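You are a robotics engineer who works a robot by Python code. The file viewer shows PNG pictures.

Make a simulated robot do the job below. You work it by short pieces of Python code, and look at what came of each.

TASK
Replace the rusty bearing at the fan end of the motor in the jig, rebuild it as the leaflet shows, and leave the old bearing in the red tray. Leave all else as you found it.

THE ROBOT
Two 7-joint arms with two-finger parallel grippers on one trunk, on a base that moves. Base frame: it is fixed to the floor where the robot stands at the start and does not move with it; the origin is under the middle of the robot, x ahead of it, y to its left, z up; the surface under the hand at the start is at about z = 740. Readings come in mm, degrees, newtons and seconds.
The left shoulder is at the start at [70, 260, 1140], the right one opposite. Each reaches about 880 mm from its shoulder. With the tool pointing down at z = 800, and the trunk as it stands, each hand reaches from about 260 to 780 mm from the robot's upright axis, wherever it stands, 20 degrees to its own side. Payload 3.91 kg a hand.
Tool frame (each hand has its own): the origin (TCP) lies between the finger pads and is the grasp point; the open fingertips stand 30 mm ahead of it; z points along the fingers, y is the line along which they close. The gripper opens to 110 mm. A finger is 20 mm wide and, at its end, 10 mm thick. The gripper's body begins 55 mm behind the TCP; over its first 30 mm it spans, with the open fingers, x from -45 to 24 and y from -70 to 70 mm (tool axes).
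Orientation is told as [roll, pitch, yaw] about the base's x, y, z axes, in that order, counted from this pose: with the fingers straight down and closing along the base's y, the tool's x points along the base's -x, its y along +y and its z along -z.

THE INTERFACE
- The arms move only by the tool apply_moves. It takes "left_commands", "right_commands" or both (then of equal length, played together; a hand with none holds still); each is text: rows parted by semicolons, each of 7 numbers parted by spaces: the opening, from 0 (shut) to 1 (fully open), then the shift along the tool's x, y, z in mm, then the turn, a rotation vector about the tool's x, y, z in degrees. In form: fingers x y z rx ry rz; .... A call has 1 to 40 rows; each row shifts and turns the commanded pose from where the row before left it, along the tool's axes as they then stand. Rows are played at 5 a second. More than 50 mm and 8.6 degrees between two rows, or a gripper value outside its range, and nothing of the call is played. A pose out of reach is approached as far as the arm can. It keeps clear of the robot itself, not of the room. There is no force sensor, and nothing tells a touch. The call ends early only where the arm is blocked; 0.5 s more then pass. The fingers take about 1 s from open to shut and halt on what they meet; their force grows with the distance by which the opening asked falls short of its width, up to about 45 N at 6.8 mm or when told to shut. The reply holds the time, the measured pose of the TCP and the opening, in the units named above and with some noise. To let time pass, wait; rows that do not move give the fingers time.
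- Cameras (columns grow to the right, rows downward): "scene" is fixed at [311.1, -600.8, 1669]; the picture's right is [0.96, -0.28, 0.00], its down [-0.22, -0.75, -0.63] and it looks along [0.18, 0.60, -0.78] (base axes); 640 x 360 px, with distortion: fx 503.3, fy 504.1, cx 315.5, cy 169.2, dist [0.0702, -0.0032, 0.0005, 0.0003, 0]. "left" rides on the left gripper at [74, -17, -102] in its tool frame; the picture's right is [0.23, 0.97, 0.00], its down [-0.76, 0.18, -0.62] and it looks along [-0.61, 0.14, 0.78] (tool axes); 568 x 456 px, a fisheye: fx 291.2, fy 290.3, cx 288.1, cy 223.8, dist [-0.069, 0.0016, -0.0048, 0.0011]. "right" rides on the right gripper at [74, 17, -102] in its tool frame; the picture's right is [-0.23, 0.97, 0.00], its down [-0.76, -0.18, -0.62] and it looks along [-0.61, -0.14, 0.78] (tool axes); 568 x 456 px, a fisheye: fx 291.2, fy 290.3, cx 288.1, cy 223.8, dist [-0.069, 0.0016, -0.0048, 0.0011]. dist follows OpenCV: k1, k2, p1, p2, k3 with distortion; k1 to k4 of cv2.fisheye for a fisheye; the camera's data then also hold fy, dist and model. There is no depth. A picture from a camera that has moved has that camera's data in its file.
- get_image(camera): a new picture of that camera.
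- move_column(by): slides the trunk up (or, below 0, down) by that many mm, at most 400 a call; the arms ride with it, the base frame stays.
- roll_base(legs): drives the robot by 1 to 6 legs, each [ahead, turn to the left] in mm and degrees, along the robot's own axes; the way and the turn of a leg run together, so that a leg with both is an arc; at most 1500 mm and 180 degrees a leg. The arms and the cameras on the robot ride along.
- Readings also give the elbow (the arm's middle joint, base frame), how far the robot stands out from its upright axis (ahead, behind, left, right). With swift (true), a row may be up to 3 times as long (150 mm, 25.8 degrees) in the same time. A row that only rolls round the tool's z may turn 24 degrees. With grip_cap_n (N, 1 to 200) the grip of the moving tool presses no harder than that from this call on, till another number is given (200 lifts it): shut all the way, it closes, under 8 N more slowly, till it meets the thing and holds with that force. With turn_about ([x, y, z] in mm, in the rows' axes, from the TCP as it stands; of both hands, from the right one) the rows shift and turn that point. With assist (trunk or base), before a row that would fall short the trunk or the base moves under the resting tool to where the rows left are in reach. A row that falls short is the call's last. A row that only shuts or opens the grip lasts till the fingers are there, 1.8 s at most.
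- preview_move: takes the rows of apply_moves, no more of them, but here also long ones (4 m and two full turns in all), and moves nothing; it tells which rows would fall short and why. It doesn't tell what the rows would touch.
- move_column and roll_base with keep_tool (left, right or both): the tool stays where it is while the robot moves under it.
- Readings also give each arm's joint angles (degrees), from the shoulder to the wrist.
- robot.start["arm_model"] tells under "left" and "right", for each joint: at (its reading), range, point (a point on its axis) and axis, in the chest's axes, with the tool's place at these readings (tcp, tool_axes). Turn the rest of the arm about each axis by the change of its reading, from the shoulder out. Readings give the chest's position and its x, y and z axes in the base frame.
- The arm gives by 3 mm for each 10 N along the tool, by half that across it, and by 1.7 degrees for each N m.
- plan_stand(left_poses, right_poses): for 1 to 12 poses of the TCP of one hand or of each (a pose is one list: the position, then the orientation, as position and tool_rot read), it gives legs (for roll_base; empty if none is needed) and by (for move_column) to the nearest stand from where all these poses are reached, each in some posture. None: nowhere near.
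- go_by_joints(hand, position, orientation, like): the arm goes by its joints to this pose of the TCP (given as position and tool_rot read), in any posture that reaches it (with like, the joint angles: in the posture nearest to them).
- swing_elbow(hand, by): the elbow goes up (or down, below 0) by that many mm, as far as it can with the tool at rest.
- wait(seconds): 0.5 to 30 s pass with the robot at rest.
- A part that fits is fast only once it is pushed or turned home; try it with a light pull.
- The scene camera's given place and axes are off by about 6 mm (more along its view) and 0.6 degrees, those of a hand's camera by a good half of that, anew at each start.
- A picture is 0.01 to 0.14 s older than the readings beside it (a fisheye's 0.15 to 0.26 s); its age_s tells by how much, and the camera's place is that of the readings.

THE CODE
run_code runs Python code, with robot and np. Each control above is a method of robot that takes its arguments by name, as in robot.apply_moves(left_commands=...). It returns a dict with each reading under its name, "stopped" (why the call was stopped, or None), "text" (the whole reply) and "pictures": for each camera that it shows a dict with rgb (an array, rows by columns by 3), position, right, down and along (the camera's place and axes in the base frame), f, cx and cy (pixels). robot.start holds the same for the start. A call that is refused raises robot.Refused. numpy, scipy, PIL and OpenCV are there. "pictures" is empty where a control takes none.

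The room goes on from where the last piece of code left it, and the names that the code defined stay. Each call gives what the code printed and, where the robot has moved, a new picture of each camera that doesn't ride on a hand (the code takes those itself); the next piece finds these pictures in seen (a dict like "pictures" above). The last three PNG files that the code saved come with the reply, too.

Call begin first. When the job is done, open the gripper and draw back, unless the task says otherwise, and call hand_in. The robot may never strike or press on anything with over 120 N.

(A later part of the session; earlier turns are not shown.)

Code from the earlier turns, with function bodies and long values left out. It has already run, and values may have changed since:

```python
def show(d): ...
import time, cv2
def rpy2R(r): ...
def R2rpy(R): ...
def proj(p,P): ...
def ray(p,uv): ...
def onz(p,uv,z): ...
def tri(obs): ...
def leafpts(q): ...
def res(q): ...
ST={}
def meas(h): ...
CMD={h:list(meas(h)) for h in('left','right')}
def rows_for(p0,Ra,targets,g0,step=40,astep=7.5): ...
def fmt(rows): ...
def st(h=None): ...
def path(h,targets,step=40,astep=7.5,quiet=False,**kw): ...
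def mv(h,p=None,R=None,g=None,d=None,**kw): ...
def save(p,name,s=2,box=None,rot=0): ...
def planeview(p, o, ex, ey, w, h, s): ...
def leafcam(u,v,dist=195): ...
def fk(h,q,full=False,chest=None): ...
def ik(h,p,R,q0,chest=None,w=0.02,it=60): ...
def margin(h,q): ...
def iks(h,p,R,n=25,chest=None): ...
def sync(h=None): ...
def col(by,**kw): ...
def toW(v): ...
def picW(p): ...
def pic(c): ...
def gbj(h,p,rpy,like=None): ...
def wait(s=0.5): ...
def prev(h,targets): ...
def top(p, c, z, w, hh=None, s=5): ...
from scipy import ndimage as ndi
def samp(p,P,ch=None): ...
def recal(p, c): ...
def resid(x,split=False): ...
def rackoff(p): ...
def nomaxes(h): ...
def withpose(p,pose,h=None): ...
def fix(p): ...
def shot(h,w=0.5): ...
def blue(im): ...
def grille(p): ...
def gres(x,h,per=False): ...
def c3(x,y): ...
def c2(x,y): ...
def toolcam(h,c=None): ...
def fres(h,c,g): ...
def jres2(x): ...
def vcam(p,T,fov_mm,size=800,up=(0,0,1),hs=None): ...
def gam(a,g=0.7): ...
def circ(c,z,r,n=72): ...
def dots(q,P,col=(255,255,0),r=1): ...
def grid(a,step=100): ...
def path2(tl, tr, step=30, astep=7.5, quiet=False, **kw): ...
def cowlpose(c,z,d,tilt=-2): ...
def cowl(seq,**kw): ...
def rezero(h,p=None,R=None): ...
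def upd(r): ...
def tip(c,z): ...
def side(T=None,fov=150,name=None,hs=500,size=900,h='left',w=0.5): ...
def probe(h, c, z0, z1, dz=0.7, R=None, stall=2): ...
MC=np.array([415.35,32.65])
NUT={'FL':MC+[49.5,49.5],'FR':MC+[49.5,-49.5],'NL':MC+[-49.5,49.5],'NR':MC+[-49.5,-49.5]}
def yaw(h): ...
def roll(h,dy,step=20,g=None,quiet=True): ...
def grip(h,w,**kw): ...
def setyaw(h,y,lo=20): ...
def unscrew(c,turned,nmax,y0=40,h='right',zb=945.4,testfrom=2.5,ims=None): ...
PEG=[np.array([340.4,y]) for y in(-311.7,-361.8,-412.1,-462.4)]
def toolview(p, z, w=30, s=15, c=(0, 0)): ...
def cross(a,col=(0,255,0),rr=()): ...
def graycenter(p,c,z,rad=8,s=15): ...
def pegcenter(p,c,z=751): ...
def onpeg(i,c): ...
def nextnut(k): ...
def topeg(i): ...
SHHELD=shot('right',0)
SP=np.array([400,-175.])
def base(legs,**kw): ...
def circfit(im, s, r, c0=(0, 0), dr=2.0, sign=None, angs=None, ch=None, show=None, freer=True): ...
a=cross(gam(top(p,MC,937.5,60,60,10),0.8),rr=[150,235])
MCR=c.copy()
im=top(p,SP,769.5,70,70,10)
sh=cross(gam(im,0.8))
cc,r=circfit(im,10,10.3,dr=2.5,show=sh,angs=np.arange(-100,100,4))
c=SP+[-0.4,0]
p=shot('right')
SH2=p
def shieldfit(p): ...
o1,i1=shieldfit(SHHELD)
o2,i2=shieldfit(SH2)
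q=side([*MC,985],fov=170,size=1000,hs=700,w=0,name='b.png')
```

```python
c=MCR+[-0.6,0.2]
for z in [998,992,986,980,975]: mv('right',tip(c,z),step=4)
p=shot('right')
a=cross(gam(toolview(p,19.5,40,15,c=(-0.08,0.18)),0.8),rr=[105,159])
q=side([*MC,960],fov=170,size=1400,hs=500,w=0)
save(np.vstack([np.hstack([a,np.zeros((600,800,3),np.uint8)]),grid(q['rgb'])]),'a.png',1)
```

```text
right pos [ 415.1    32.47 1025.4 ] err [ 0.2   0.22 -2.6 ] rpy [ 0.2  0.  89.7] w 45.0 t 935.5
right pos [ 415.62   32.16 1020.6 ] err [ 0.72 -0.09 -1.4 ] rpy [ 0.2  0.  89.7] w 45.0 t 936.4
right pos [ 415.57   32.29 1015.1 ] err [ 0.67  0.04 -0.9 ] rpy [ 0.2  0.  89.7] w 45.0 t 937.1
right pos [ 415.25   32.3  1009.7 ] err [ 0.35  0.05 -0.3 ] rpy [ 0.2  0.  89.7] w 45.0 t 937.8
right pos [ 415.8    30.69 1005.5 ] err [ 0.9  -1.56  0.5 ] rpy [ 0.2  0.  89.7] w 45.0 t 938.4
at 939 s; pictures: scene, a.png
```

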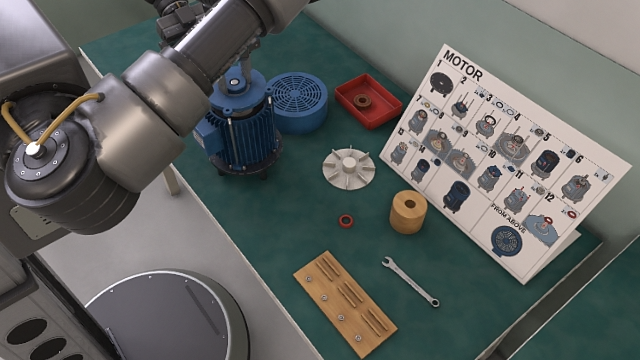

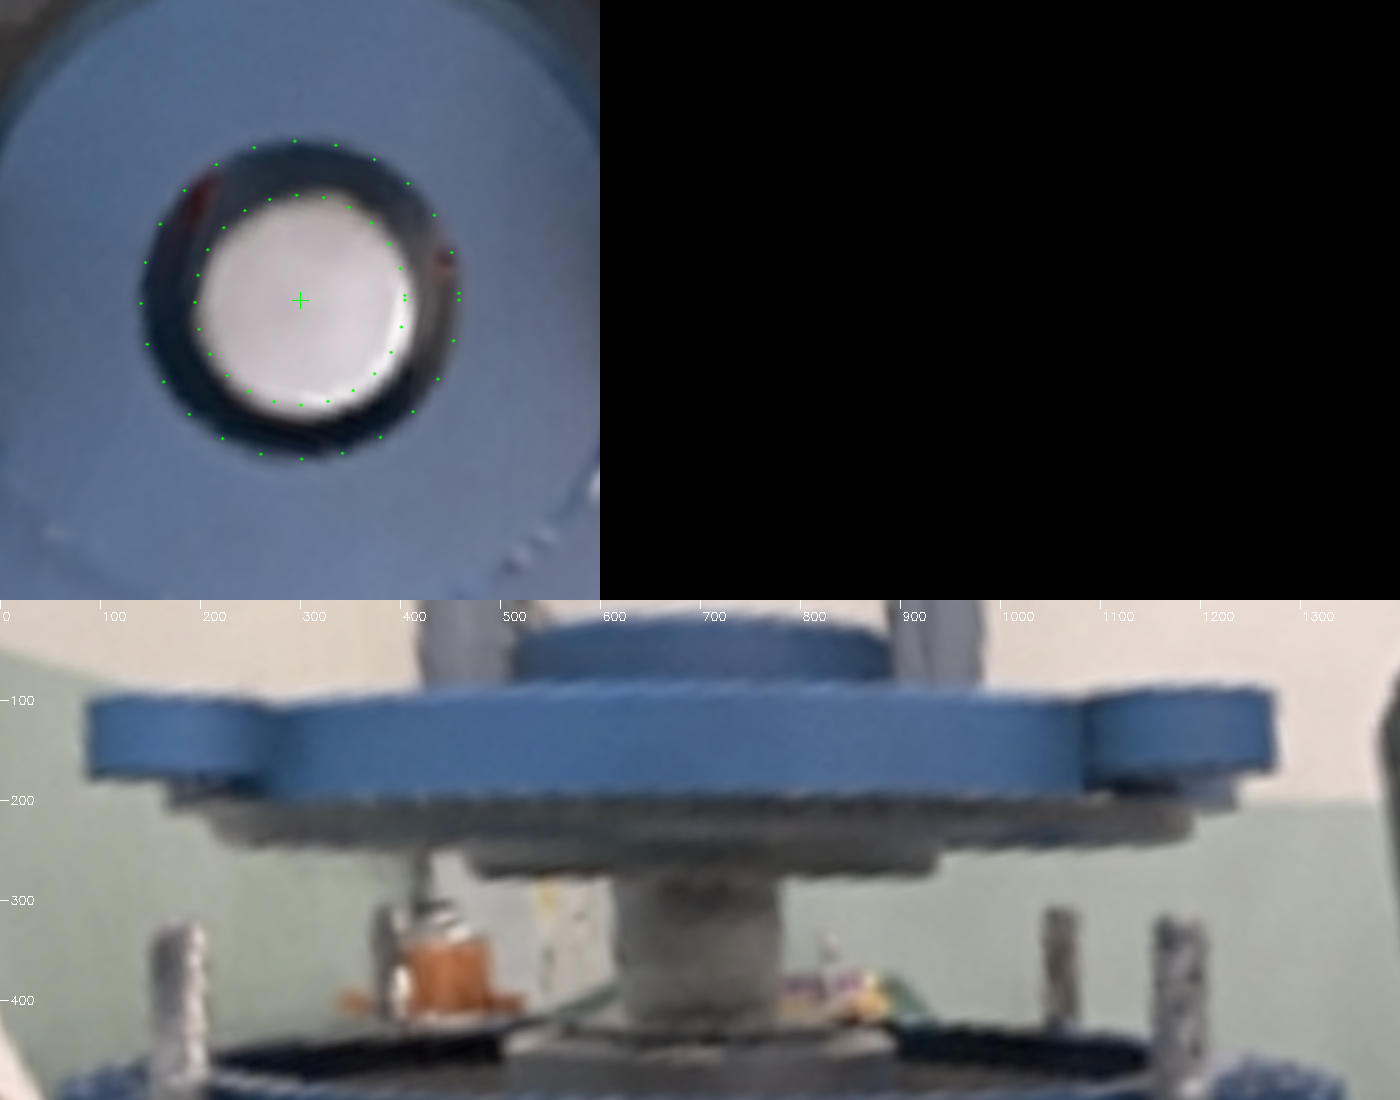

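```python
c=c+[-0.15,0.15]
for z in [971,967,964,962,960,958,956,954,952,950,948,946]:
    mv('right',tip(c,z),step=3);wait(0.5)
    if meas('right')[0][2]-CMD['right'][0][2]>3.2: print('caught');break
p=shot('right',0)
q=side([*MC,950],fov=170,size=1200,hs=600,w=0,name='a.png')
```

```text
right pos [416.03  32.64 999.6 ] err [ 1.28  0.24 -1.4 ] rpy [ 0.2  0.  89.8] w 45.0 t 939.6
right pos [414.42  32.64 996.2 ] err [-0.33  0.24 -0.8 ] rpy [ 0.2  0.1 89.8] w 45.0 t 941.1
right pos [415.79  32.84 993.2 ] err [ 1.04  0.44 -0.8 ] rpy [ 0.2  0.  89.6] w 45.0 t 942.2
right pos [415.09  31.62 992.  ] err [ 0.34 -0.78  0.  ] rpy [ 0.2  0.  89.6] w 45.0 t 943.4
right pos [415.06  32.92 990.3 ] err [0.31 0.52 0.3 ] rpy [ 0.2  0.1 89.8] w 45.0 t 944.5
right pos [415.6   32.92 987.6 ] err [ 0.85  0.52 -0.4 ] rpy [ 0.2  0.  89.8] w 45.0 t 945.4
right pos [415.48  32.32 986.4 ] err [ 0.73 -0.08  0.4 ] rpy [ 0.1  0.1 89.7] w 45.0 t 946.4
right pos [415.62  32.7  984.6 ] err [0.87 0.3  0.6 ] rpy [ 0.1  0.1 89.7] w 45.0 t 947.5
right pos [415.25  33.38 981.6 ] err [ 0.5   0.98 -0.4 ] rpy [ 0.2 -0.1 89.8] w 45.0 t 948.4
right pos [414.86  32.67 979.5 ] err [ 0.11  0.27 -0.5 ] rpy [ 0.2 -0.1 89.8] w 45.0 t 949.5
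right pos [415.1   32.47 979.3 ] err [0.35 0.07 1.3 ] rpy [ 0.2 -0.1 89.7] w 45.0 t 950.6
right pos [415.04  33.68 977.1 ] err [0.29 1.28 1.1 ] rpy [ 0.2  0.1 89.8] w 45.0 t 951.5
at 952 s; pictures: scene, a.png
```

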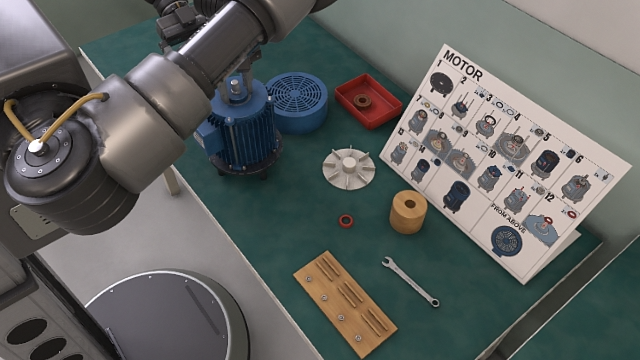

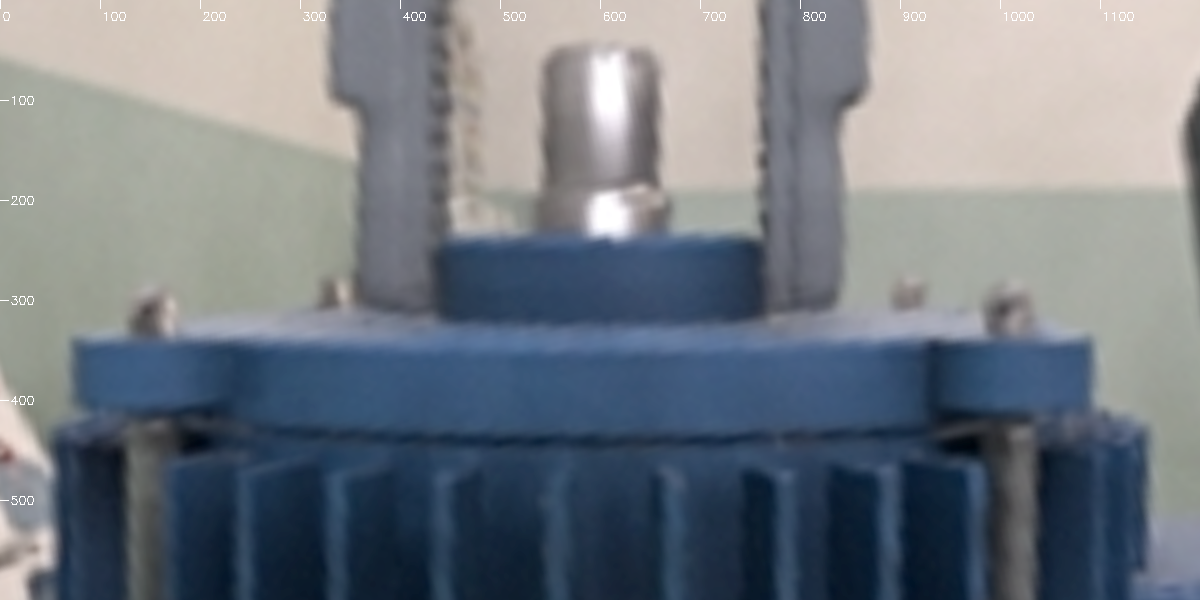

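```python
for z in [944,942,940]:
    mv('right',tip(c,z),step=3);wait(0.5)
q=side([*MC,950],fov=170,size=1200,hs=600,w=0,name='a.png');st('right')
```

```text
right pos [414.98  31.34 975.9 ] err [ 0.23 -1.06  1.9 ] rpy [ 0.1 -0.1 89.7] w 44.7 t 952.5
right pos [414.98  31.34 975.8 ] err [ 0.23 -1.06  3.8 ] rpy [ 0.1 -0.1 89.8] w 44.6 t 953.5
right pos [414.98  31.34 975.8 ] err [ 0.23 -1.06  5.8 ] rpy [ 0.1 -0.1 89.8] w 44.6 t 954.4
right [414.98  31.34 975.8 ] [ 0.1 -0.1 89.8] w 44.6 j [105.0, -6.2, -109.1, 104.1, -66.3, 9.6, 110.3] t 954.9
at 955 s; pictures: scene, a.png
```

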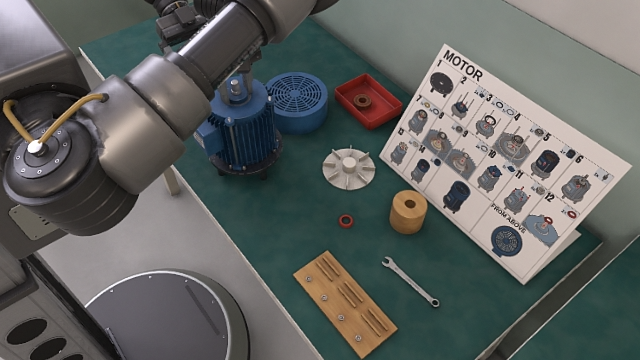

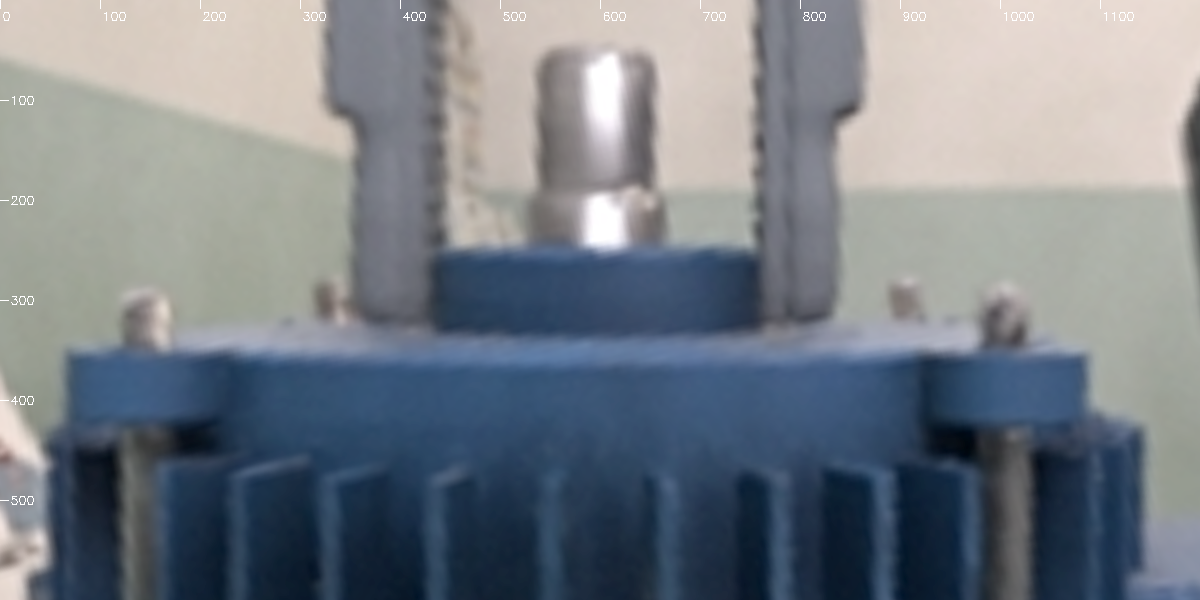

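```python
mv('right',tip(c,945.5),quiet=True);grip('right',58);mv('right',tip(c,1000),step=12)
def nutonpeg(p,c,z=750.6,s=15):
    im=top(p,c,z,24,24,s).astype(float);yy,xx=np.mgrid[:24*s,:24*s]
    f=ndi.gaussian_filter(im[...,2]/(im[...,0]+5),2)
    m=(np.hypot(xx-12*s,yy-12*s)<8.5*s)&(f>0.72)
    lab,n=ndi.label(m);k=np.argmax(np.bincount(lab.ravel())[1:])+1
    pts=np.argwhere(lab==k)[:,::-1].astype(np.int32);hull=np.zeros(m.shape,np.uint8);cv2.fillConvexPoly(hull,cv2.convexHull(pts),1)
    cy,cx=ndi.center_of_mass(hull)
    return np.array([c[0]+12-(cy+.5)/s,c[1]+12-(cx+.5)/s]),hull.sum()/s/s
def picknut(i):
    mv('right',tip([440,-200],1000),[0,0,90],g=24/110,quiet=True);mv('right',tip([430,-330],880),quiet=True)
    mv('right',tip(PEG[i],800),quiet=True);mv('right',tip(PEG[i],762),step=15)
    p=shot('right');c,A=nutonpeg(p,PEG[i]);print('nut',c-PEG[i],A)
    a=cross(top(p,c,750.6,30,30,15),rr=[75]);save(a,'a.png',1)
    assert 70<A<130 and np.linalg.norm(c-PEG[i])<3.5
    mv('right',tip(c,746.8),step=5);print('w',grip('right',0))
    mv('right',tip(c,775),step=6,quiet=True)
    p=shot('right')
    save(np.hstack([a,cross(toolview(p,25.9),rr=[75])]),'a.png',1.5);return p
p=picknut(0)
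```

```text
right pos [ 414.81   32.27 1031.8 ] err [ 0.06 -0.13  1.8 ] rpy [ 0.   0.  89.8] w 57.9 t 957.6
right pos [ 339.61 -313.86  791.8 ] err [ 0.01 -1.86 -0.2 ] rpy [ 0.1  0.  89.8] w 23.6 t 964.0
nut [-0.79  2.81] 93.46666666666667
right pos [ 339.7  -308.73  776.3 ] err [ 0.89  0.46 -0.5 ] rpy [ 0.1  0.  89.8] w 23.6 t 966.4
w 8.8
at 969 s; pictures: scene, a.png
```

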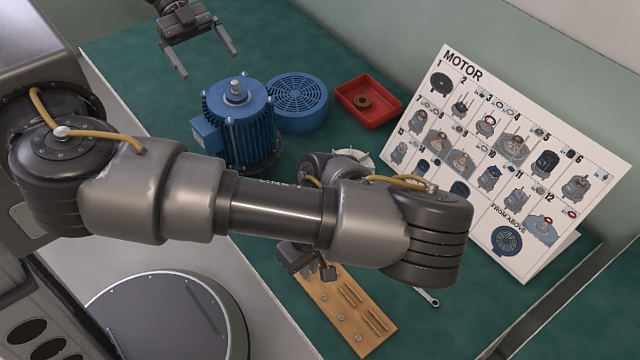

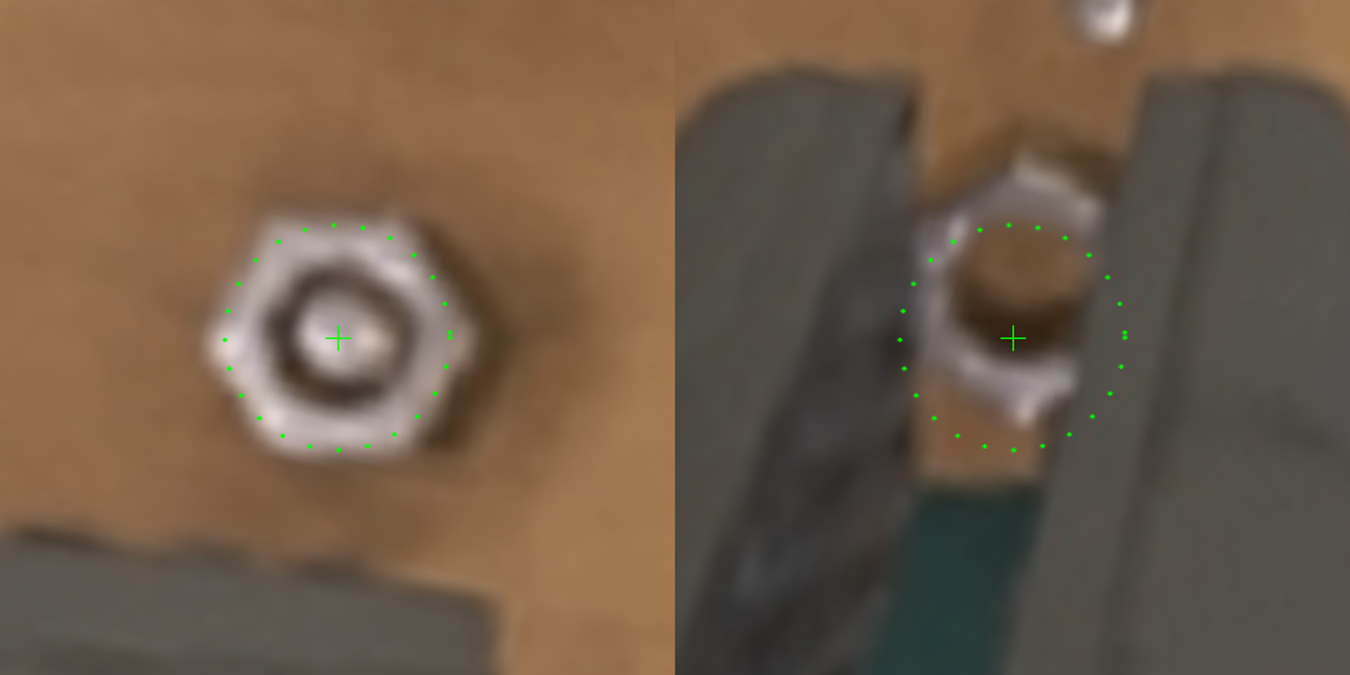

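```python
def nutintool(p,z=25.9,s=15):
    im=toolview(p,z,24,s).astype(float);yy,xx=np.mgrid[:24*s,:24*s]
    f=ndi.gaussian_filter(im[...,2]/(im[...,0]+5),2);b=ndi.gaussian_filter(im.mean(2),2)
    reg=(np.hypot(xx-12*s,yy-12*s)<9*s)&(np.abs(xx-12*s)<7*s)
    m=reg&(f>0.72)&(b>0.55*np.percentile(b[reg&(f>0.72)],90))
    lab,n=ndi.label(m);k=np.argmax(np.bincount(lab.ravel())[1:])+1
    pts=np.argwhere(lab==k)[:,::-1].astype(np.int32);hull=np.zeros(m.shape,np.uint8);cv2.fillConvexPoly(hull,cv2.convexHull(pts),1)
    cy,cx=ndi.center_of_mass(hull)
    return np.array([12-(cy+.5)/s,(cx+.5)/s-12]),hull.sum()/s/s
def centre_and_grip(h='right'):
    ims=[]
    for it in range(3):
        p=shot(h);o,A=nutintool(p);print('offset',o,round(A));ims.append(cross(toolview(p,25.9),rr=[75]))
        assert 65<A<130
        if np.abs(o).max()<0.3: break
        mv(h,d=CMD[h][1]@np.r_[o,0],quiet=True)
    print('w',grip(h,0));c=CMD[h][0][:2].copy()
    mv(h,tip(c,775),step=6,quiet=True)
    p=shot(h);save(np.hstack([ims[-1],cross(toolview(p,25.9),rr=[75])]),'a.png',1.5);return p
c=CMD['right'][0][:2].copy()
z=probe('right',c,755,746.7,dz=2)
mv('right',tip(c,746.8),quiet=True);print(meas('right')[0][2]-30)
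if meas('right')[0][2]-30<748.3:
    grip('right',26);p=centre_and_grip()
```

```text
[(753, np.float64(751.3)), (751, np.float64(751.5)), (749, np.float64(748.7)), (747, np.float64(747.4)), (745, np.float64(747.4))]
747.4
offset [2.13 0.63] 94
offset [ 0.51 -0.59] 94
offset [-0.18  0.4 ] 94
w 9.1
at 982 s; pictures: scene, a.png
```

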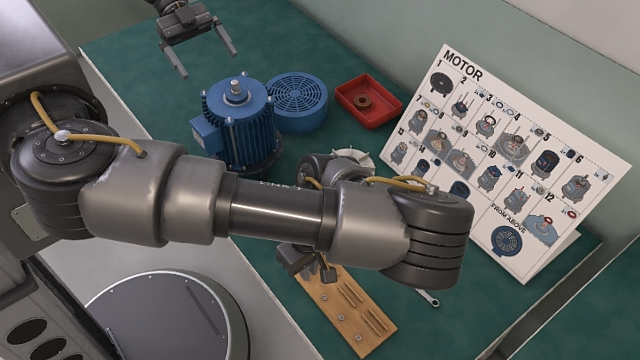

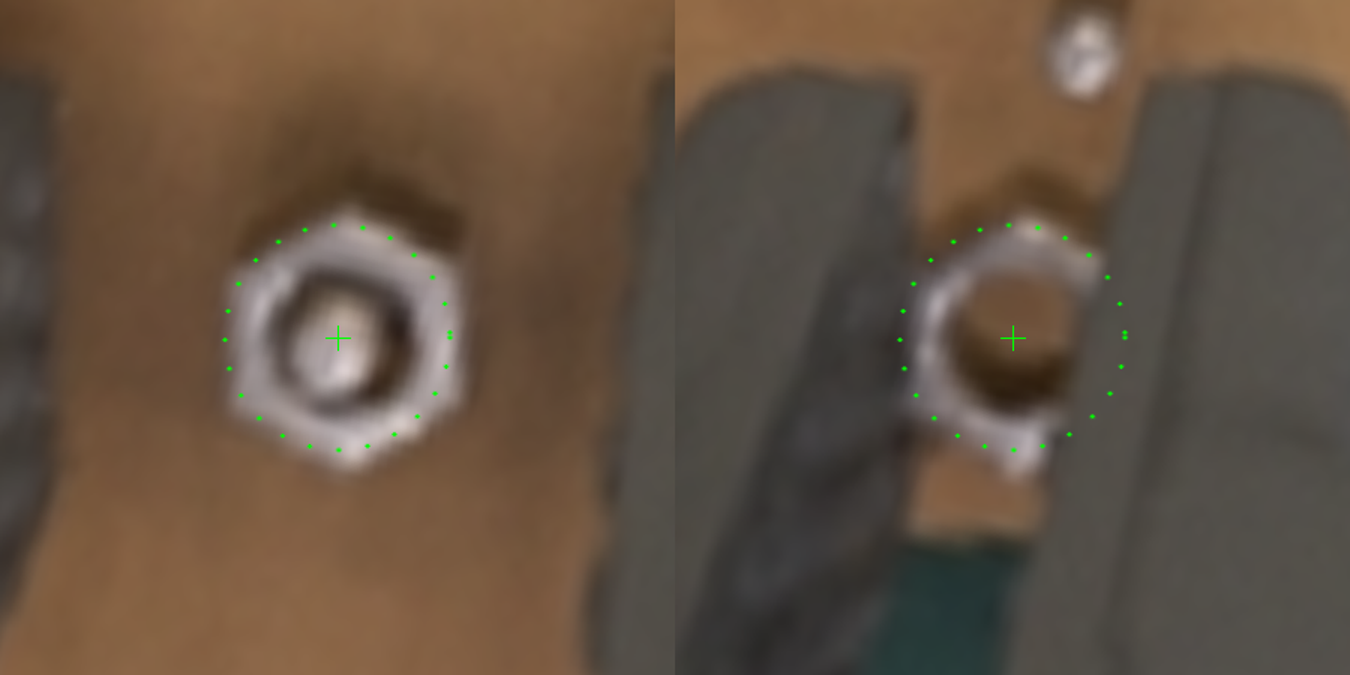

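```python
def studfit(p,c,z=952.3,s=20):
    im=top(p,c,z,20,20,s);sh=cross(gam(im,0.8))
    return im,sh
def tostud(k):
    mv('right',tip([430,-330],880),quiet=True);mv('right',tip([440,-200],1000),quiet=True)
    c=MC+(NUT[k]-MC)
    mv('right',tip(c,1000),step=30,quiet=True);setyaw('right',350)
    mv('right',tip(c,984),step=8,quiet=True)
    for z in [981,978]: mv('right',tip(c,z),step=2,quiet=True)
    p=shot('right');st('right')
    a=grid(cross(gam(top(p,c,952.3,24,24,25),0.8),rr=[62]))
    b=side([*c,960],fov=48,size=600,hs=600,w=0)['rgb']
    save(np.hstack([a,cross(toolview(p,25.9,24,25),rr=[125]),grid(b)]),'a.png',1);return p,c
p,c=tostud('FL')
```

```text
right [ 464.5    80.89 1006.6 ] [  0.2   0.  -10.2] w 9.1 j [118.2, -17.0, -124.6, 89.4, -46.6, 27.2, -150.8] t 993.3
at 993 s; pictures: scene, a.png
```

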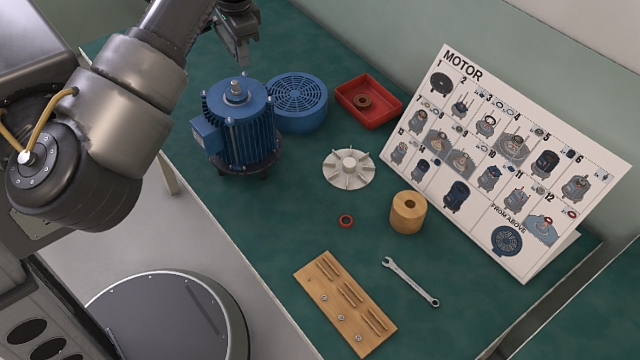

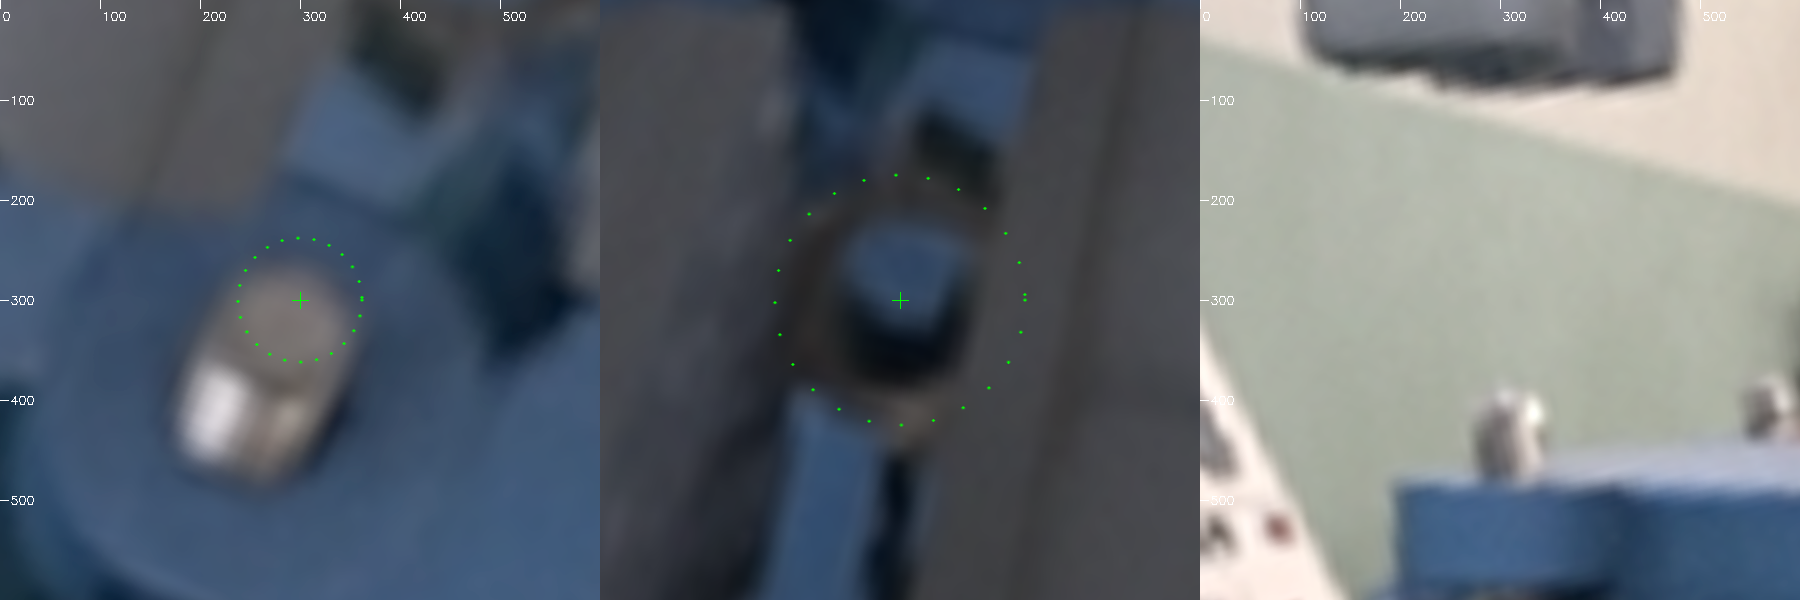

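```python
def look(c,z=952,name=None):
    p=shot('right')
    b=side([*c,z],fov=40,size=500,hs=500,w=0)['rgb']
    im=np.hstack([cross(gam(toolview(p,25.9,25,20),0.7),rr=[100]),grid(b)])
    if name: save(im,name,1)
    return im
c=c+[-1.5,0.3]
mv('right',tip(c,958),step=4);mv('right',tip(c,954.5),step=2)
a=look(c)
for z in [953,951.5,950,948.5]: mv('right',tip(c,z));wait(0.5)
b=look(c);save(np.vstack([a,b]),'a.png',1)
```

```text
right pos [463.28  82.98 987.5 ] err [-0.07  0.53 -0.5 ] rpy [  0.2   0.  -10.2] w 9.1 t 995.0
right pos [463.73  81.41 982.7 ] err [ 0.38 -1.04 -1.8 ] rpy [  0.2   0.  -10.2] w 9.1 t 995.9
right pos [463.21  82.26 982.7 ] err [-0.14 -0.19 -0.3 ] rpy [  0.2   0.  -10.2] w 9.1 t 996.9
right pos [463.99  82.06 980.  ] err [ 0.64 -0.39 -1.5 ] rpy [  0.1   0.  -10.2] w 9.1 t 998.0
right pos [463.95  81.96 980.  ] err [ 0.6  -0.49  0.  ] rpy [  0.2   0.  -10.2] w 9.1 t 998.9
right pos [463.95  81.96 980.  ] err [ 0.6  -0.49  1.5 ] rpy [  0.2  -0.1 -10.2] w 9.1 t 999.7
at 1001 s; pictures: scene, a.png
```

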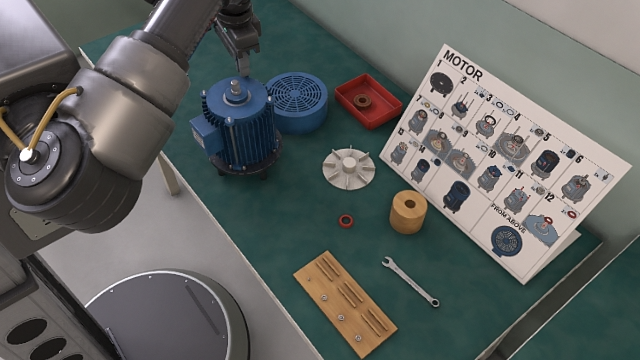

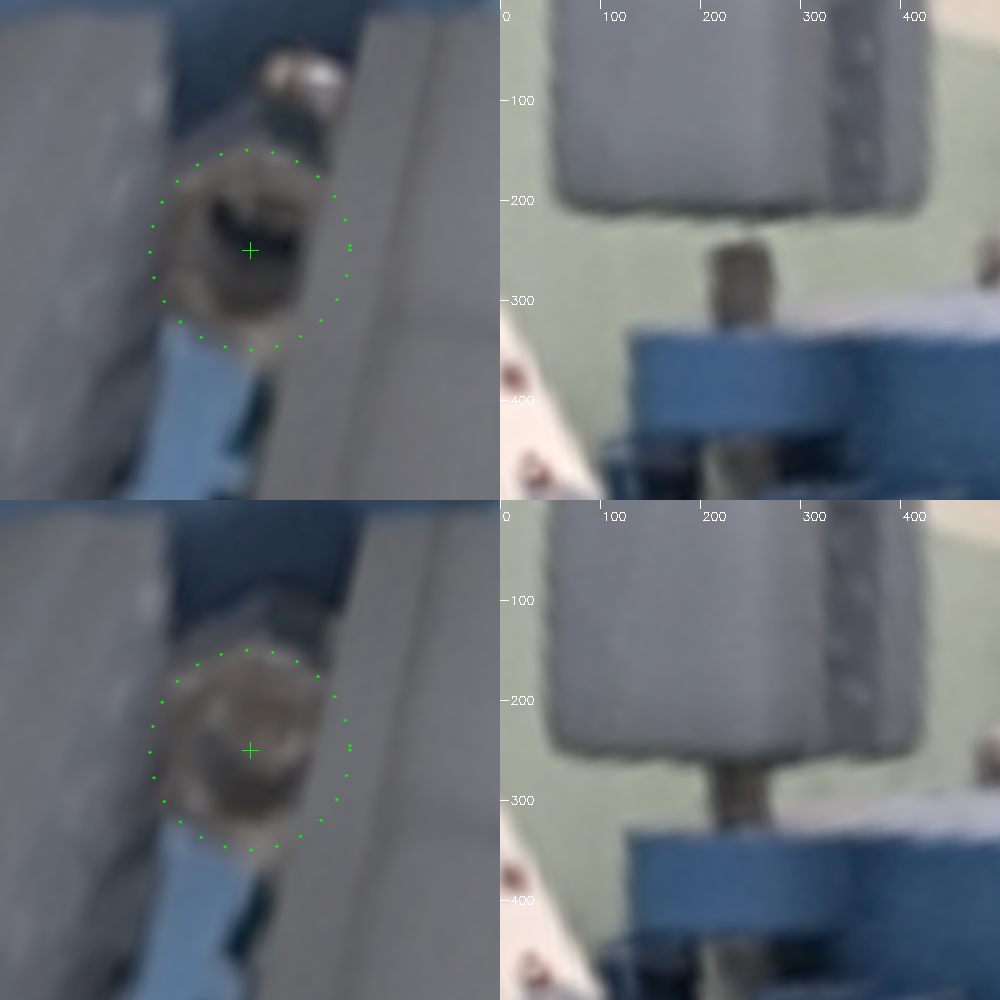

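```python
mv('right',tip(c,949.2),quiet=True)
roll('right',-150,step=15,quiet=False);mv('right',d=[0,0,-0.4],quiet=True);roll('right',-150,step=15,quiet=False)
a=look(c);z0=meas('right')[0][2]-30
mv('right',tip(c,953.5));wait(0.5);print(z0,meas('right')[0][2]-30)
b=look(c);save(np.vstack([a,b]),'a.png',1)
```

```text
right err [ 1.22 -0.3   0.3 ] rpy [   0.2    0.3 -160.1] w 9.1 j7 -12.7 t 1003.5
right err [ 0.42 -0.41  0.3 ] rpy [-0.1 -0.3 49.9] w 9.1 j7 137.8 t 1006.4
right pos [463.86  82.   979.1 ] err [ 0.51 -0.45 -4.4 ] rpy [-0.1 -0.3 49.9] w 9.1 t 1007.3
949.1 949.1
at 1008 s; pictures: scene, a.png
```

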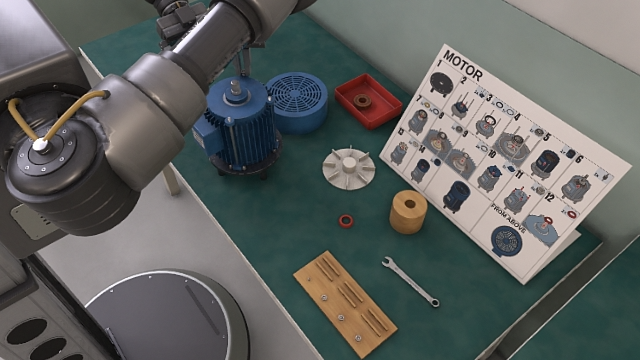

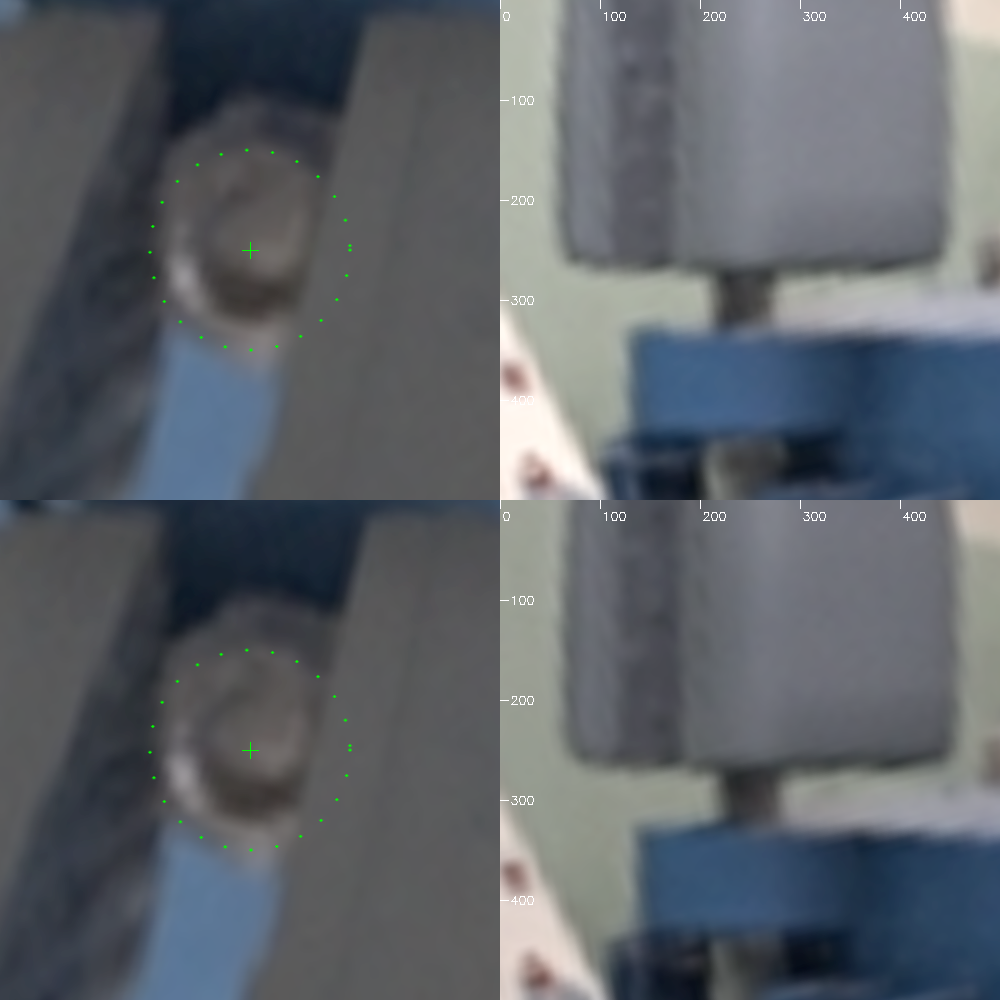

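```python
def ztip(T): return 945.5+max(0,(1900-T)/360)
def rundown(c,T,Tend=1800,y0=350):
    mv('right',tip(c,ztip(T)),quiet=True)
    while T<Tend:
        grip('right',20);setyaw('right',y0);mv('right',tip(c,ztip(T)),quiet=True);w=grip('right',0);ws=[]
        for j in range(2):
            T+=150;mv('right',tip(c,ztip(T-40)),quiet=True);roll('right',-150);ws.append(ST['right_width'])
        print(T,w,ws,meas('right')[0]-CMD['right'][0],round(ST['right_tool_rot'][2],1))
    return T
T=rundown(c,300)
grip('right',20);setyaw('right',90);a=look(c,950,'a.png')
```

```text
600 9.0 [9.0, 9.0] [ 1.68  0.06 -1.22] 50.0
900 9.0 [9.0, 9.0] [ 1.83 -1.19 -0.19] 50.2
1200 8.9 [8.9, 8.9] [ 0.38  0.57 -0.46] 50.0
1500 9.0 [8.9, 9.0] [ 0.36 -0.28 -0.52] 49.8
1800 8.9 [8.9, 8.9] [ 1.69  0.91 -0.29] 50.2
at 1061 s; pictures: scene, a.png
```

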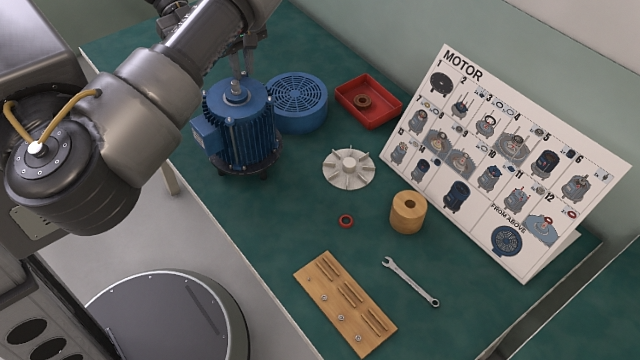

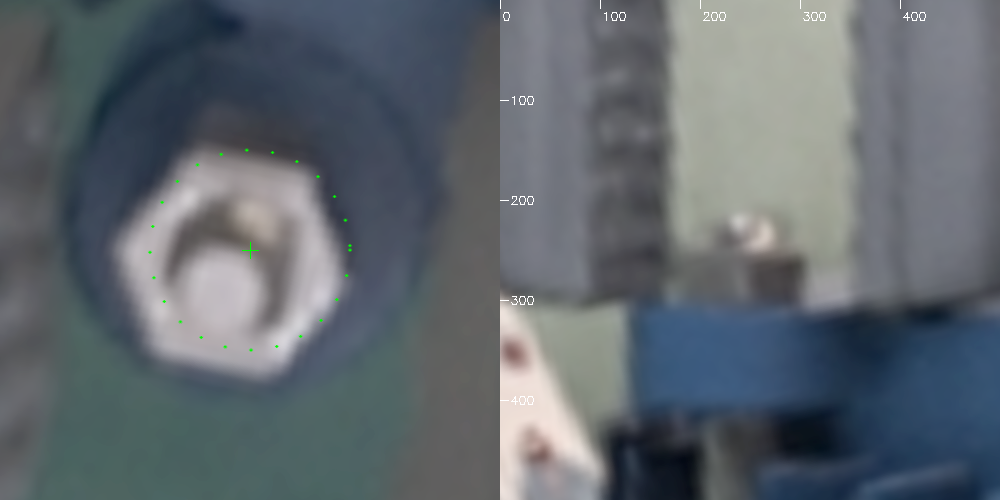

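```python
def hexang(p,z=25.9):
    # angle of the hexagon in the tool view, mod 60 (0: flats face the fingers)
    im=toolview(p,z,24,15).astype(np.float32).mean(2);im=ndi.gaussian_filter(im,2)
    gy,gx=np.gradient(im);yy,xx=np.mgrid[:360,:360];r=np.hypot(xx-180,yy-180)/15
    m=(r>3.8)&(r<7.0);a=np.arctan2(gy,gx);zc=((gx**2+gy**2)*np.exp(6j*a))[m].sum()
    return np.degrees(np.angle(zc))/6
c=c+[0.3,0.3]
setyaw('right',350);mv('right',tip(c,945.5),quiet=True);print(grip('right',0))
ims=[]
for i in range(30):
    roll('right',-10);w=ST['right_width'];e=(ST['right_tool_rot'][2]-yaw('right')+180)%360-180
    print(T+10*(i+1),w,round(e,1),end=' | ')
    if w>9.7 or e>1.0: break
a=look(c,950,'a.png');print(yaw('right'))
```

```text
9.1
1810 9.1 0.4 | 1820 9.1 0.5 | 1830 9.1 0.2 | 1840 9.1 0.2 | 1850 9.1 0.4 | 1860 9.1 0.3 | 1870 9.1 0.5 | 1880 9.1 0.3 | 1890 9.1 0.5 | 1900 9.1 0.6 | 1910 9.1 0.5 | 1920 9.2 0.4 | 1930 9.2 0.3 | 1940 9.2 0.5 | 1950 9.3 0.8 | 1960 9.1 0.6 | 1970 9.3 0.9 | 1980 10.0 0.5 | 170.0
at 1077 s; pictures: scene, a.png
```

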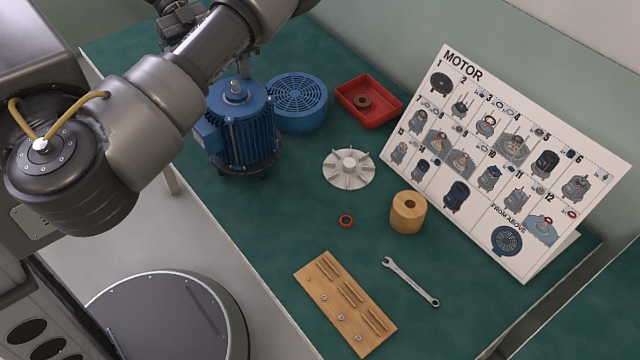

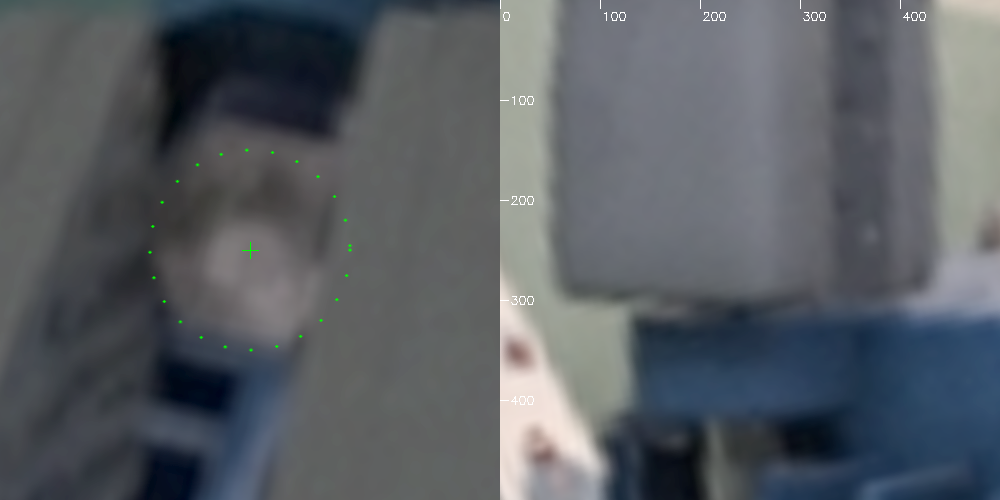

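```python
grip('right',24);setyaw('right',120);p=shot('right');print('hex',hexang(p));a=look(c,950)
setyaw('right',90);p=shot('right');print('hex',hexang(p));b=look(c,950)
save(np.vstack([a,b]),'a.png',1)
```

```text
hex -9.760451
hex 20.610022
at 1082 s; pictures: scene, a.png
```

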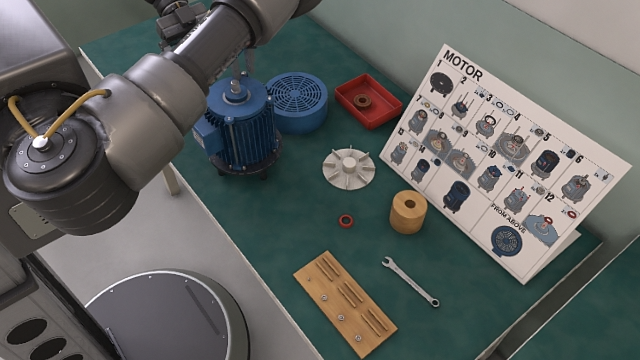

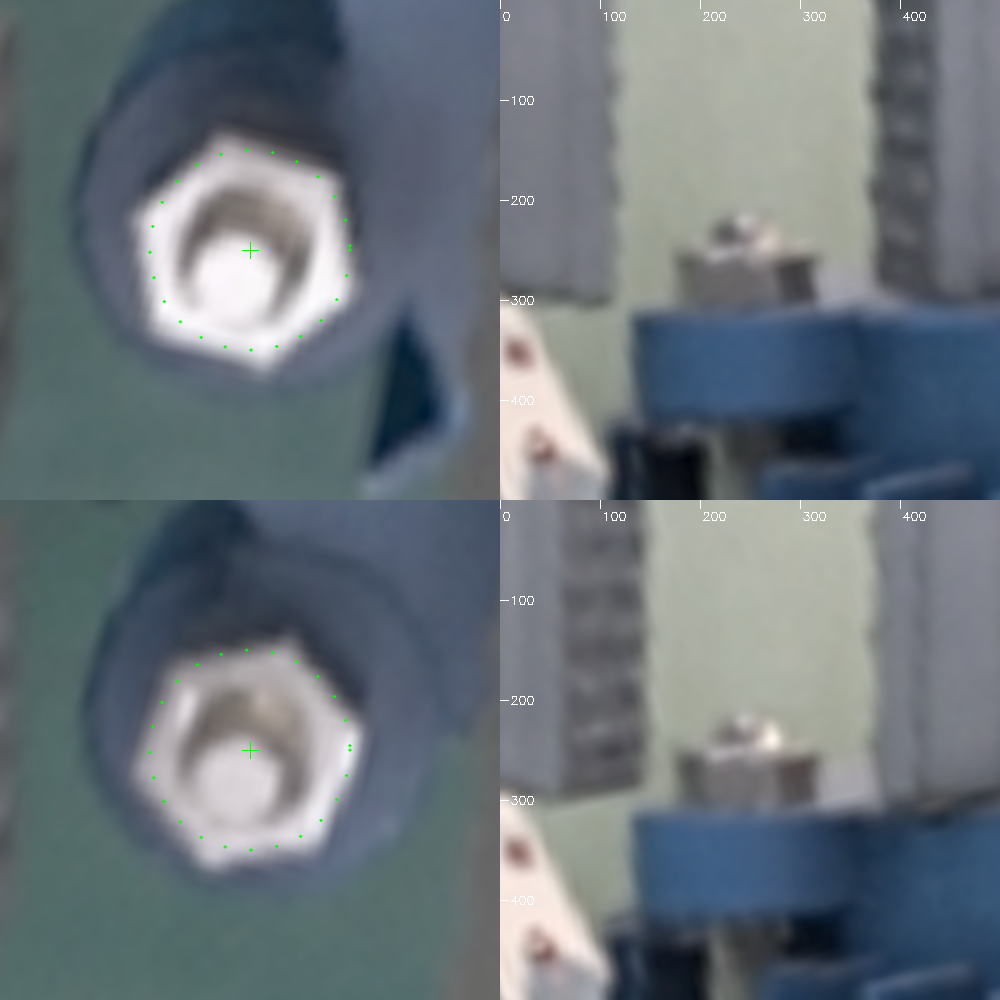

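```python
def flats(c,y=120):
    grip('right',24);setyaw('right',y);p=shot('right');return (y-hexang(p))%60
def snug(c,f,n=6,st_=4):
    setyaw('right',120+f);mv('right',tip(c,945.4),quiet=True);w0=grip('right',0);out=[]
    for i in range(n):
        roll('right',-st_);wait(0.5);out.append((float(ST['right_width']),round(float((ST['right_tool_rot'][2]-yaw('right')+180)%360-180),1)))
    print(w0,out)
f=10.
for k in range(2):
    snug(c,f);f=flats(c);print('flats',f)
```

```text
9.0 [(9.1, 0.5), (9.3, 0.6), (9.3, 0.7), (9.3, 0.6), (9.4, 0.7), (9.4, 0.4)]
flats 56.6043
8.6 [(8.7, 0.4), (9.3, 0.6), (9.5, 0.3), (9.7, 0.5), (9.9, 0.4), (10.1, 0.6)]
flats 50.195427
at 1104 s; pictures: scene
```

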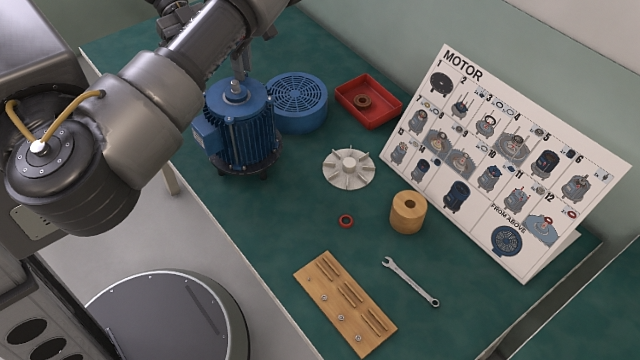

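```python
for k in range(3):
    snug(c,f);f=flats(c);print('flats',f)
a=look(c,950,'a.png')
```

```text
9.0 [(9.1, 0.5), (9.0, 0.6), (9.2, 0.6), (9.6, 0.4), (9.6, 0.4), (9.7, 0.6)]
flats 47.22512
9.1 [(9.2, 0.5), (9.3, 0.8), (9.3, 0.6), (9.6, 0.5), (10.0, 0.5), (10.2, 0.2)]
flats 42.050713
9.0 [(9.1, 0.3), (9.2, 0.5), (9.4, 0.7), (9.8, 0.4), (10.3, 0.3), (10.4, 0.4)]
flats 39.99344
at 1135 s; pictures: scene, a.png
```

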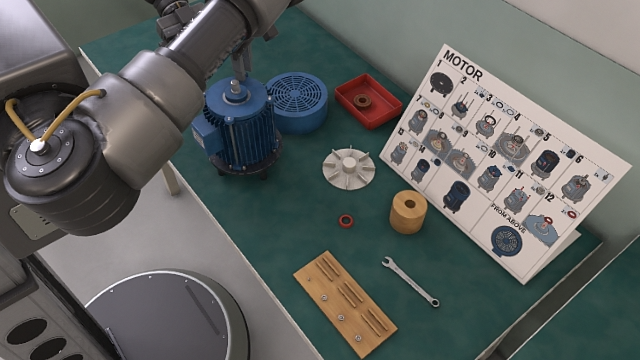

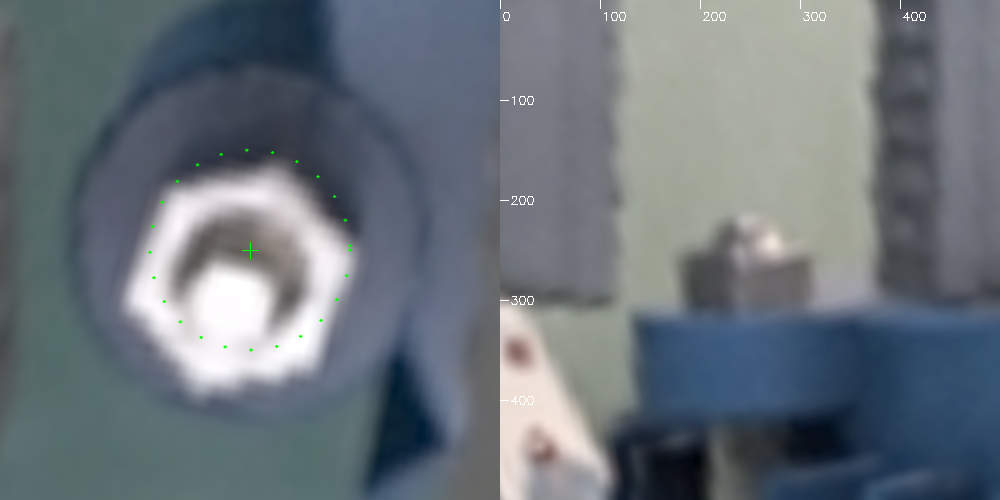

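```python
snug(c,f,n=4,st_=-4);f2=flats(c);print('flats',f2)
```

```text
9.2 [(9.2, 0.1), (9.2, -0.1), (9.3, -0.2), (9.3, 0.0)]
flats 51.400223
at 1144 s; pictures: scene
```

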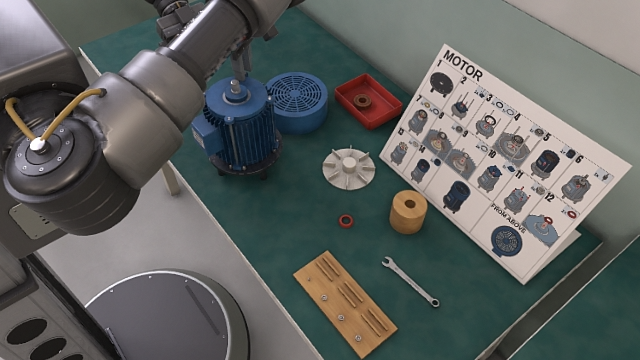

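```python
f=f2
for k in range(4):
    snug(c,f);f=flats(c);print('flats',f)
NF={'FL':f};NCF={'FL':c.copy()}
mv('right',tip(c,1000),step=15,quiet=True)
def picknut(i):
    setyaw('right',90);mv('right',tip([440,-200],1000),[0,0,90],g=26/110,quiet=True);rezero('right');mv('right',tip([430,-330],880),quiet=True)
    mv('right',tip(PEG[i],800),quiet=True);mv('right',tip(PEG[i],765),step=15,quiet=True);mv('right',tip(PEG[i],761),step=2,quiet=True)
    p=shot('right');c,A=nutonpeg(p,PEG[i]);print('nut',c-PEG[i],A)
    assert 70<A<130 and np.linalg.norm(c-PEG[i])<3.5
    mv('right',tip(c,746.9),step=5)
    return centre_and_grip()
p=picknut(1)
```

```text
8.8 [(9.2, 0.3), (9.1, 0.5), (9.3, 0.6), (9.1, 0.4), (9.3, 0.5), (9.8, 0.6)]
flats 44.31613
9.0 [(9.0, 0.4), (9.1, 0.5), (9.4, 0.4), (9.5, 0.6), (10.0, 0.4), (10.2, 0.5)]
flats 37.89299
8.9 [(9.0, 0.8), (9.5, 0.7), (9.3, 0.5), (9.8, 0.7), (9.9, 0.4), (9.8, 0.5)]
flats 35.17283
9.0 [(9.1, 0.5), (9.1, 0.5), (9.4, 0.5), (9.6, 0.5), (10.0, 0.3), (10.1, 0.2)]
flats 31.332825
right [ 440.17 -199.77 1032.6 ] [-0.1  0.2 90.1] w 25.7 j [113.5, 29.9, -111.6, 124.7, -71.0, 11.3, 93.0] t 1191.8
nut [-0.26  0.34] 94.1911111111111
right pos [ 339.43 -361.86  776.9 ] err [-0.26 -0.4   0.  ] rpy [ 0.   0.2 90.1] w 25.7 t 1198.2
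offset [-0.18  0.21] 93
w 9.0
at 1201 s; pictures: scene, a.png
```

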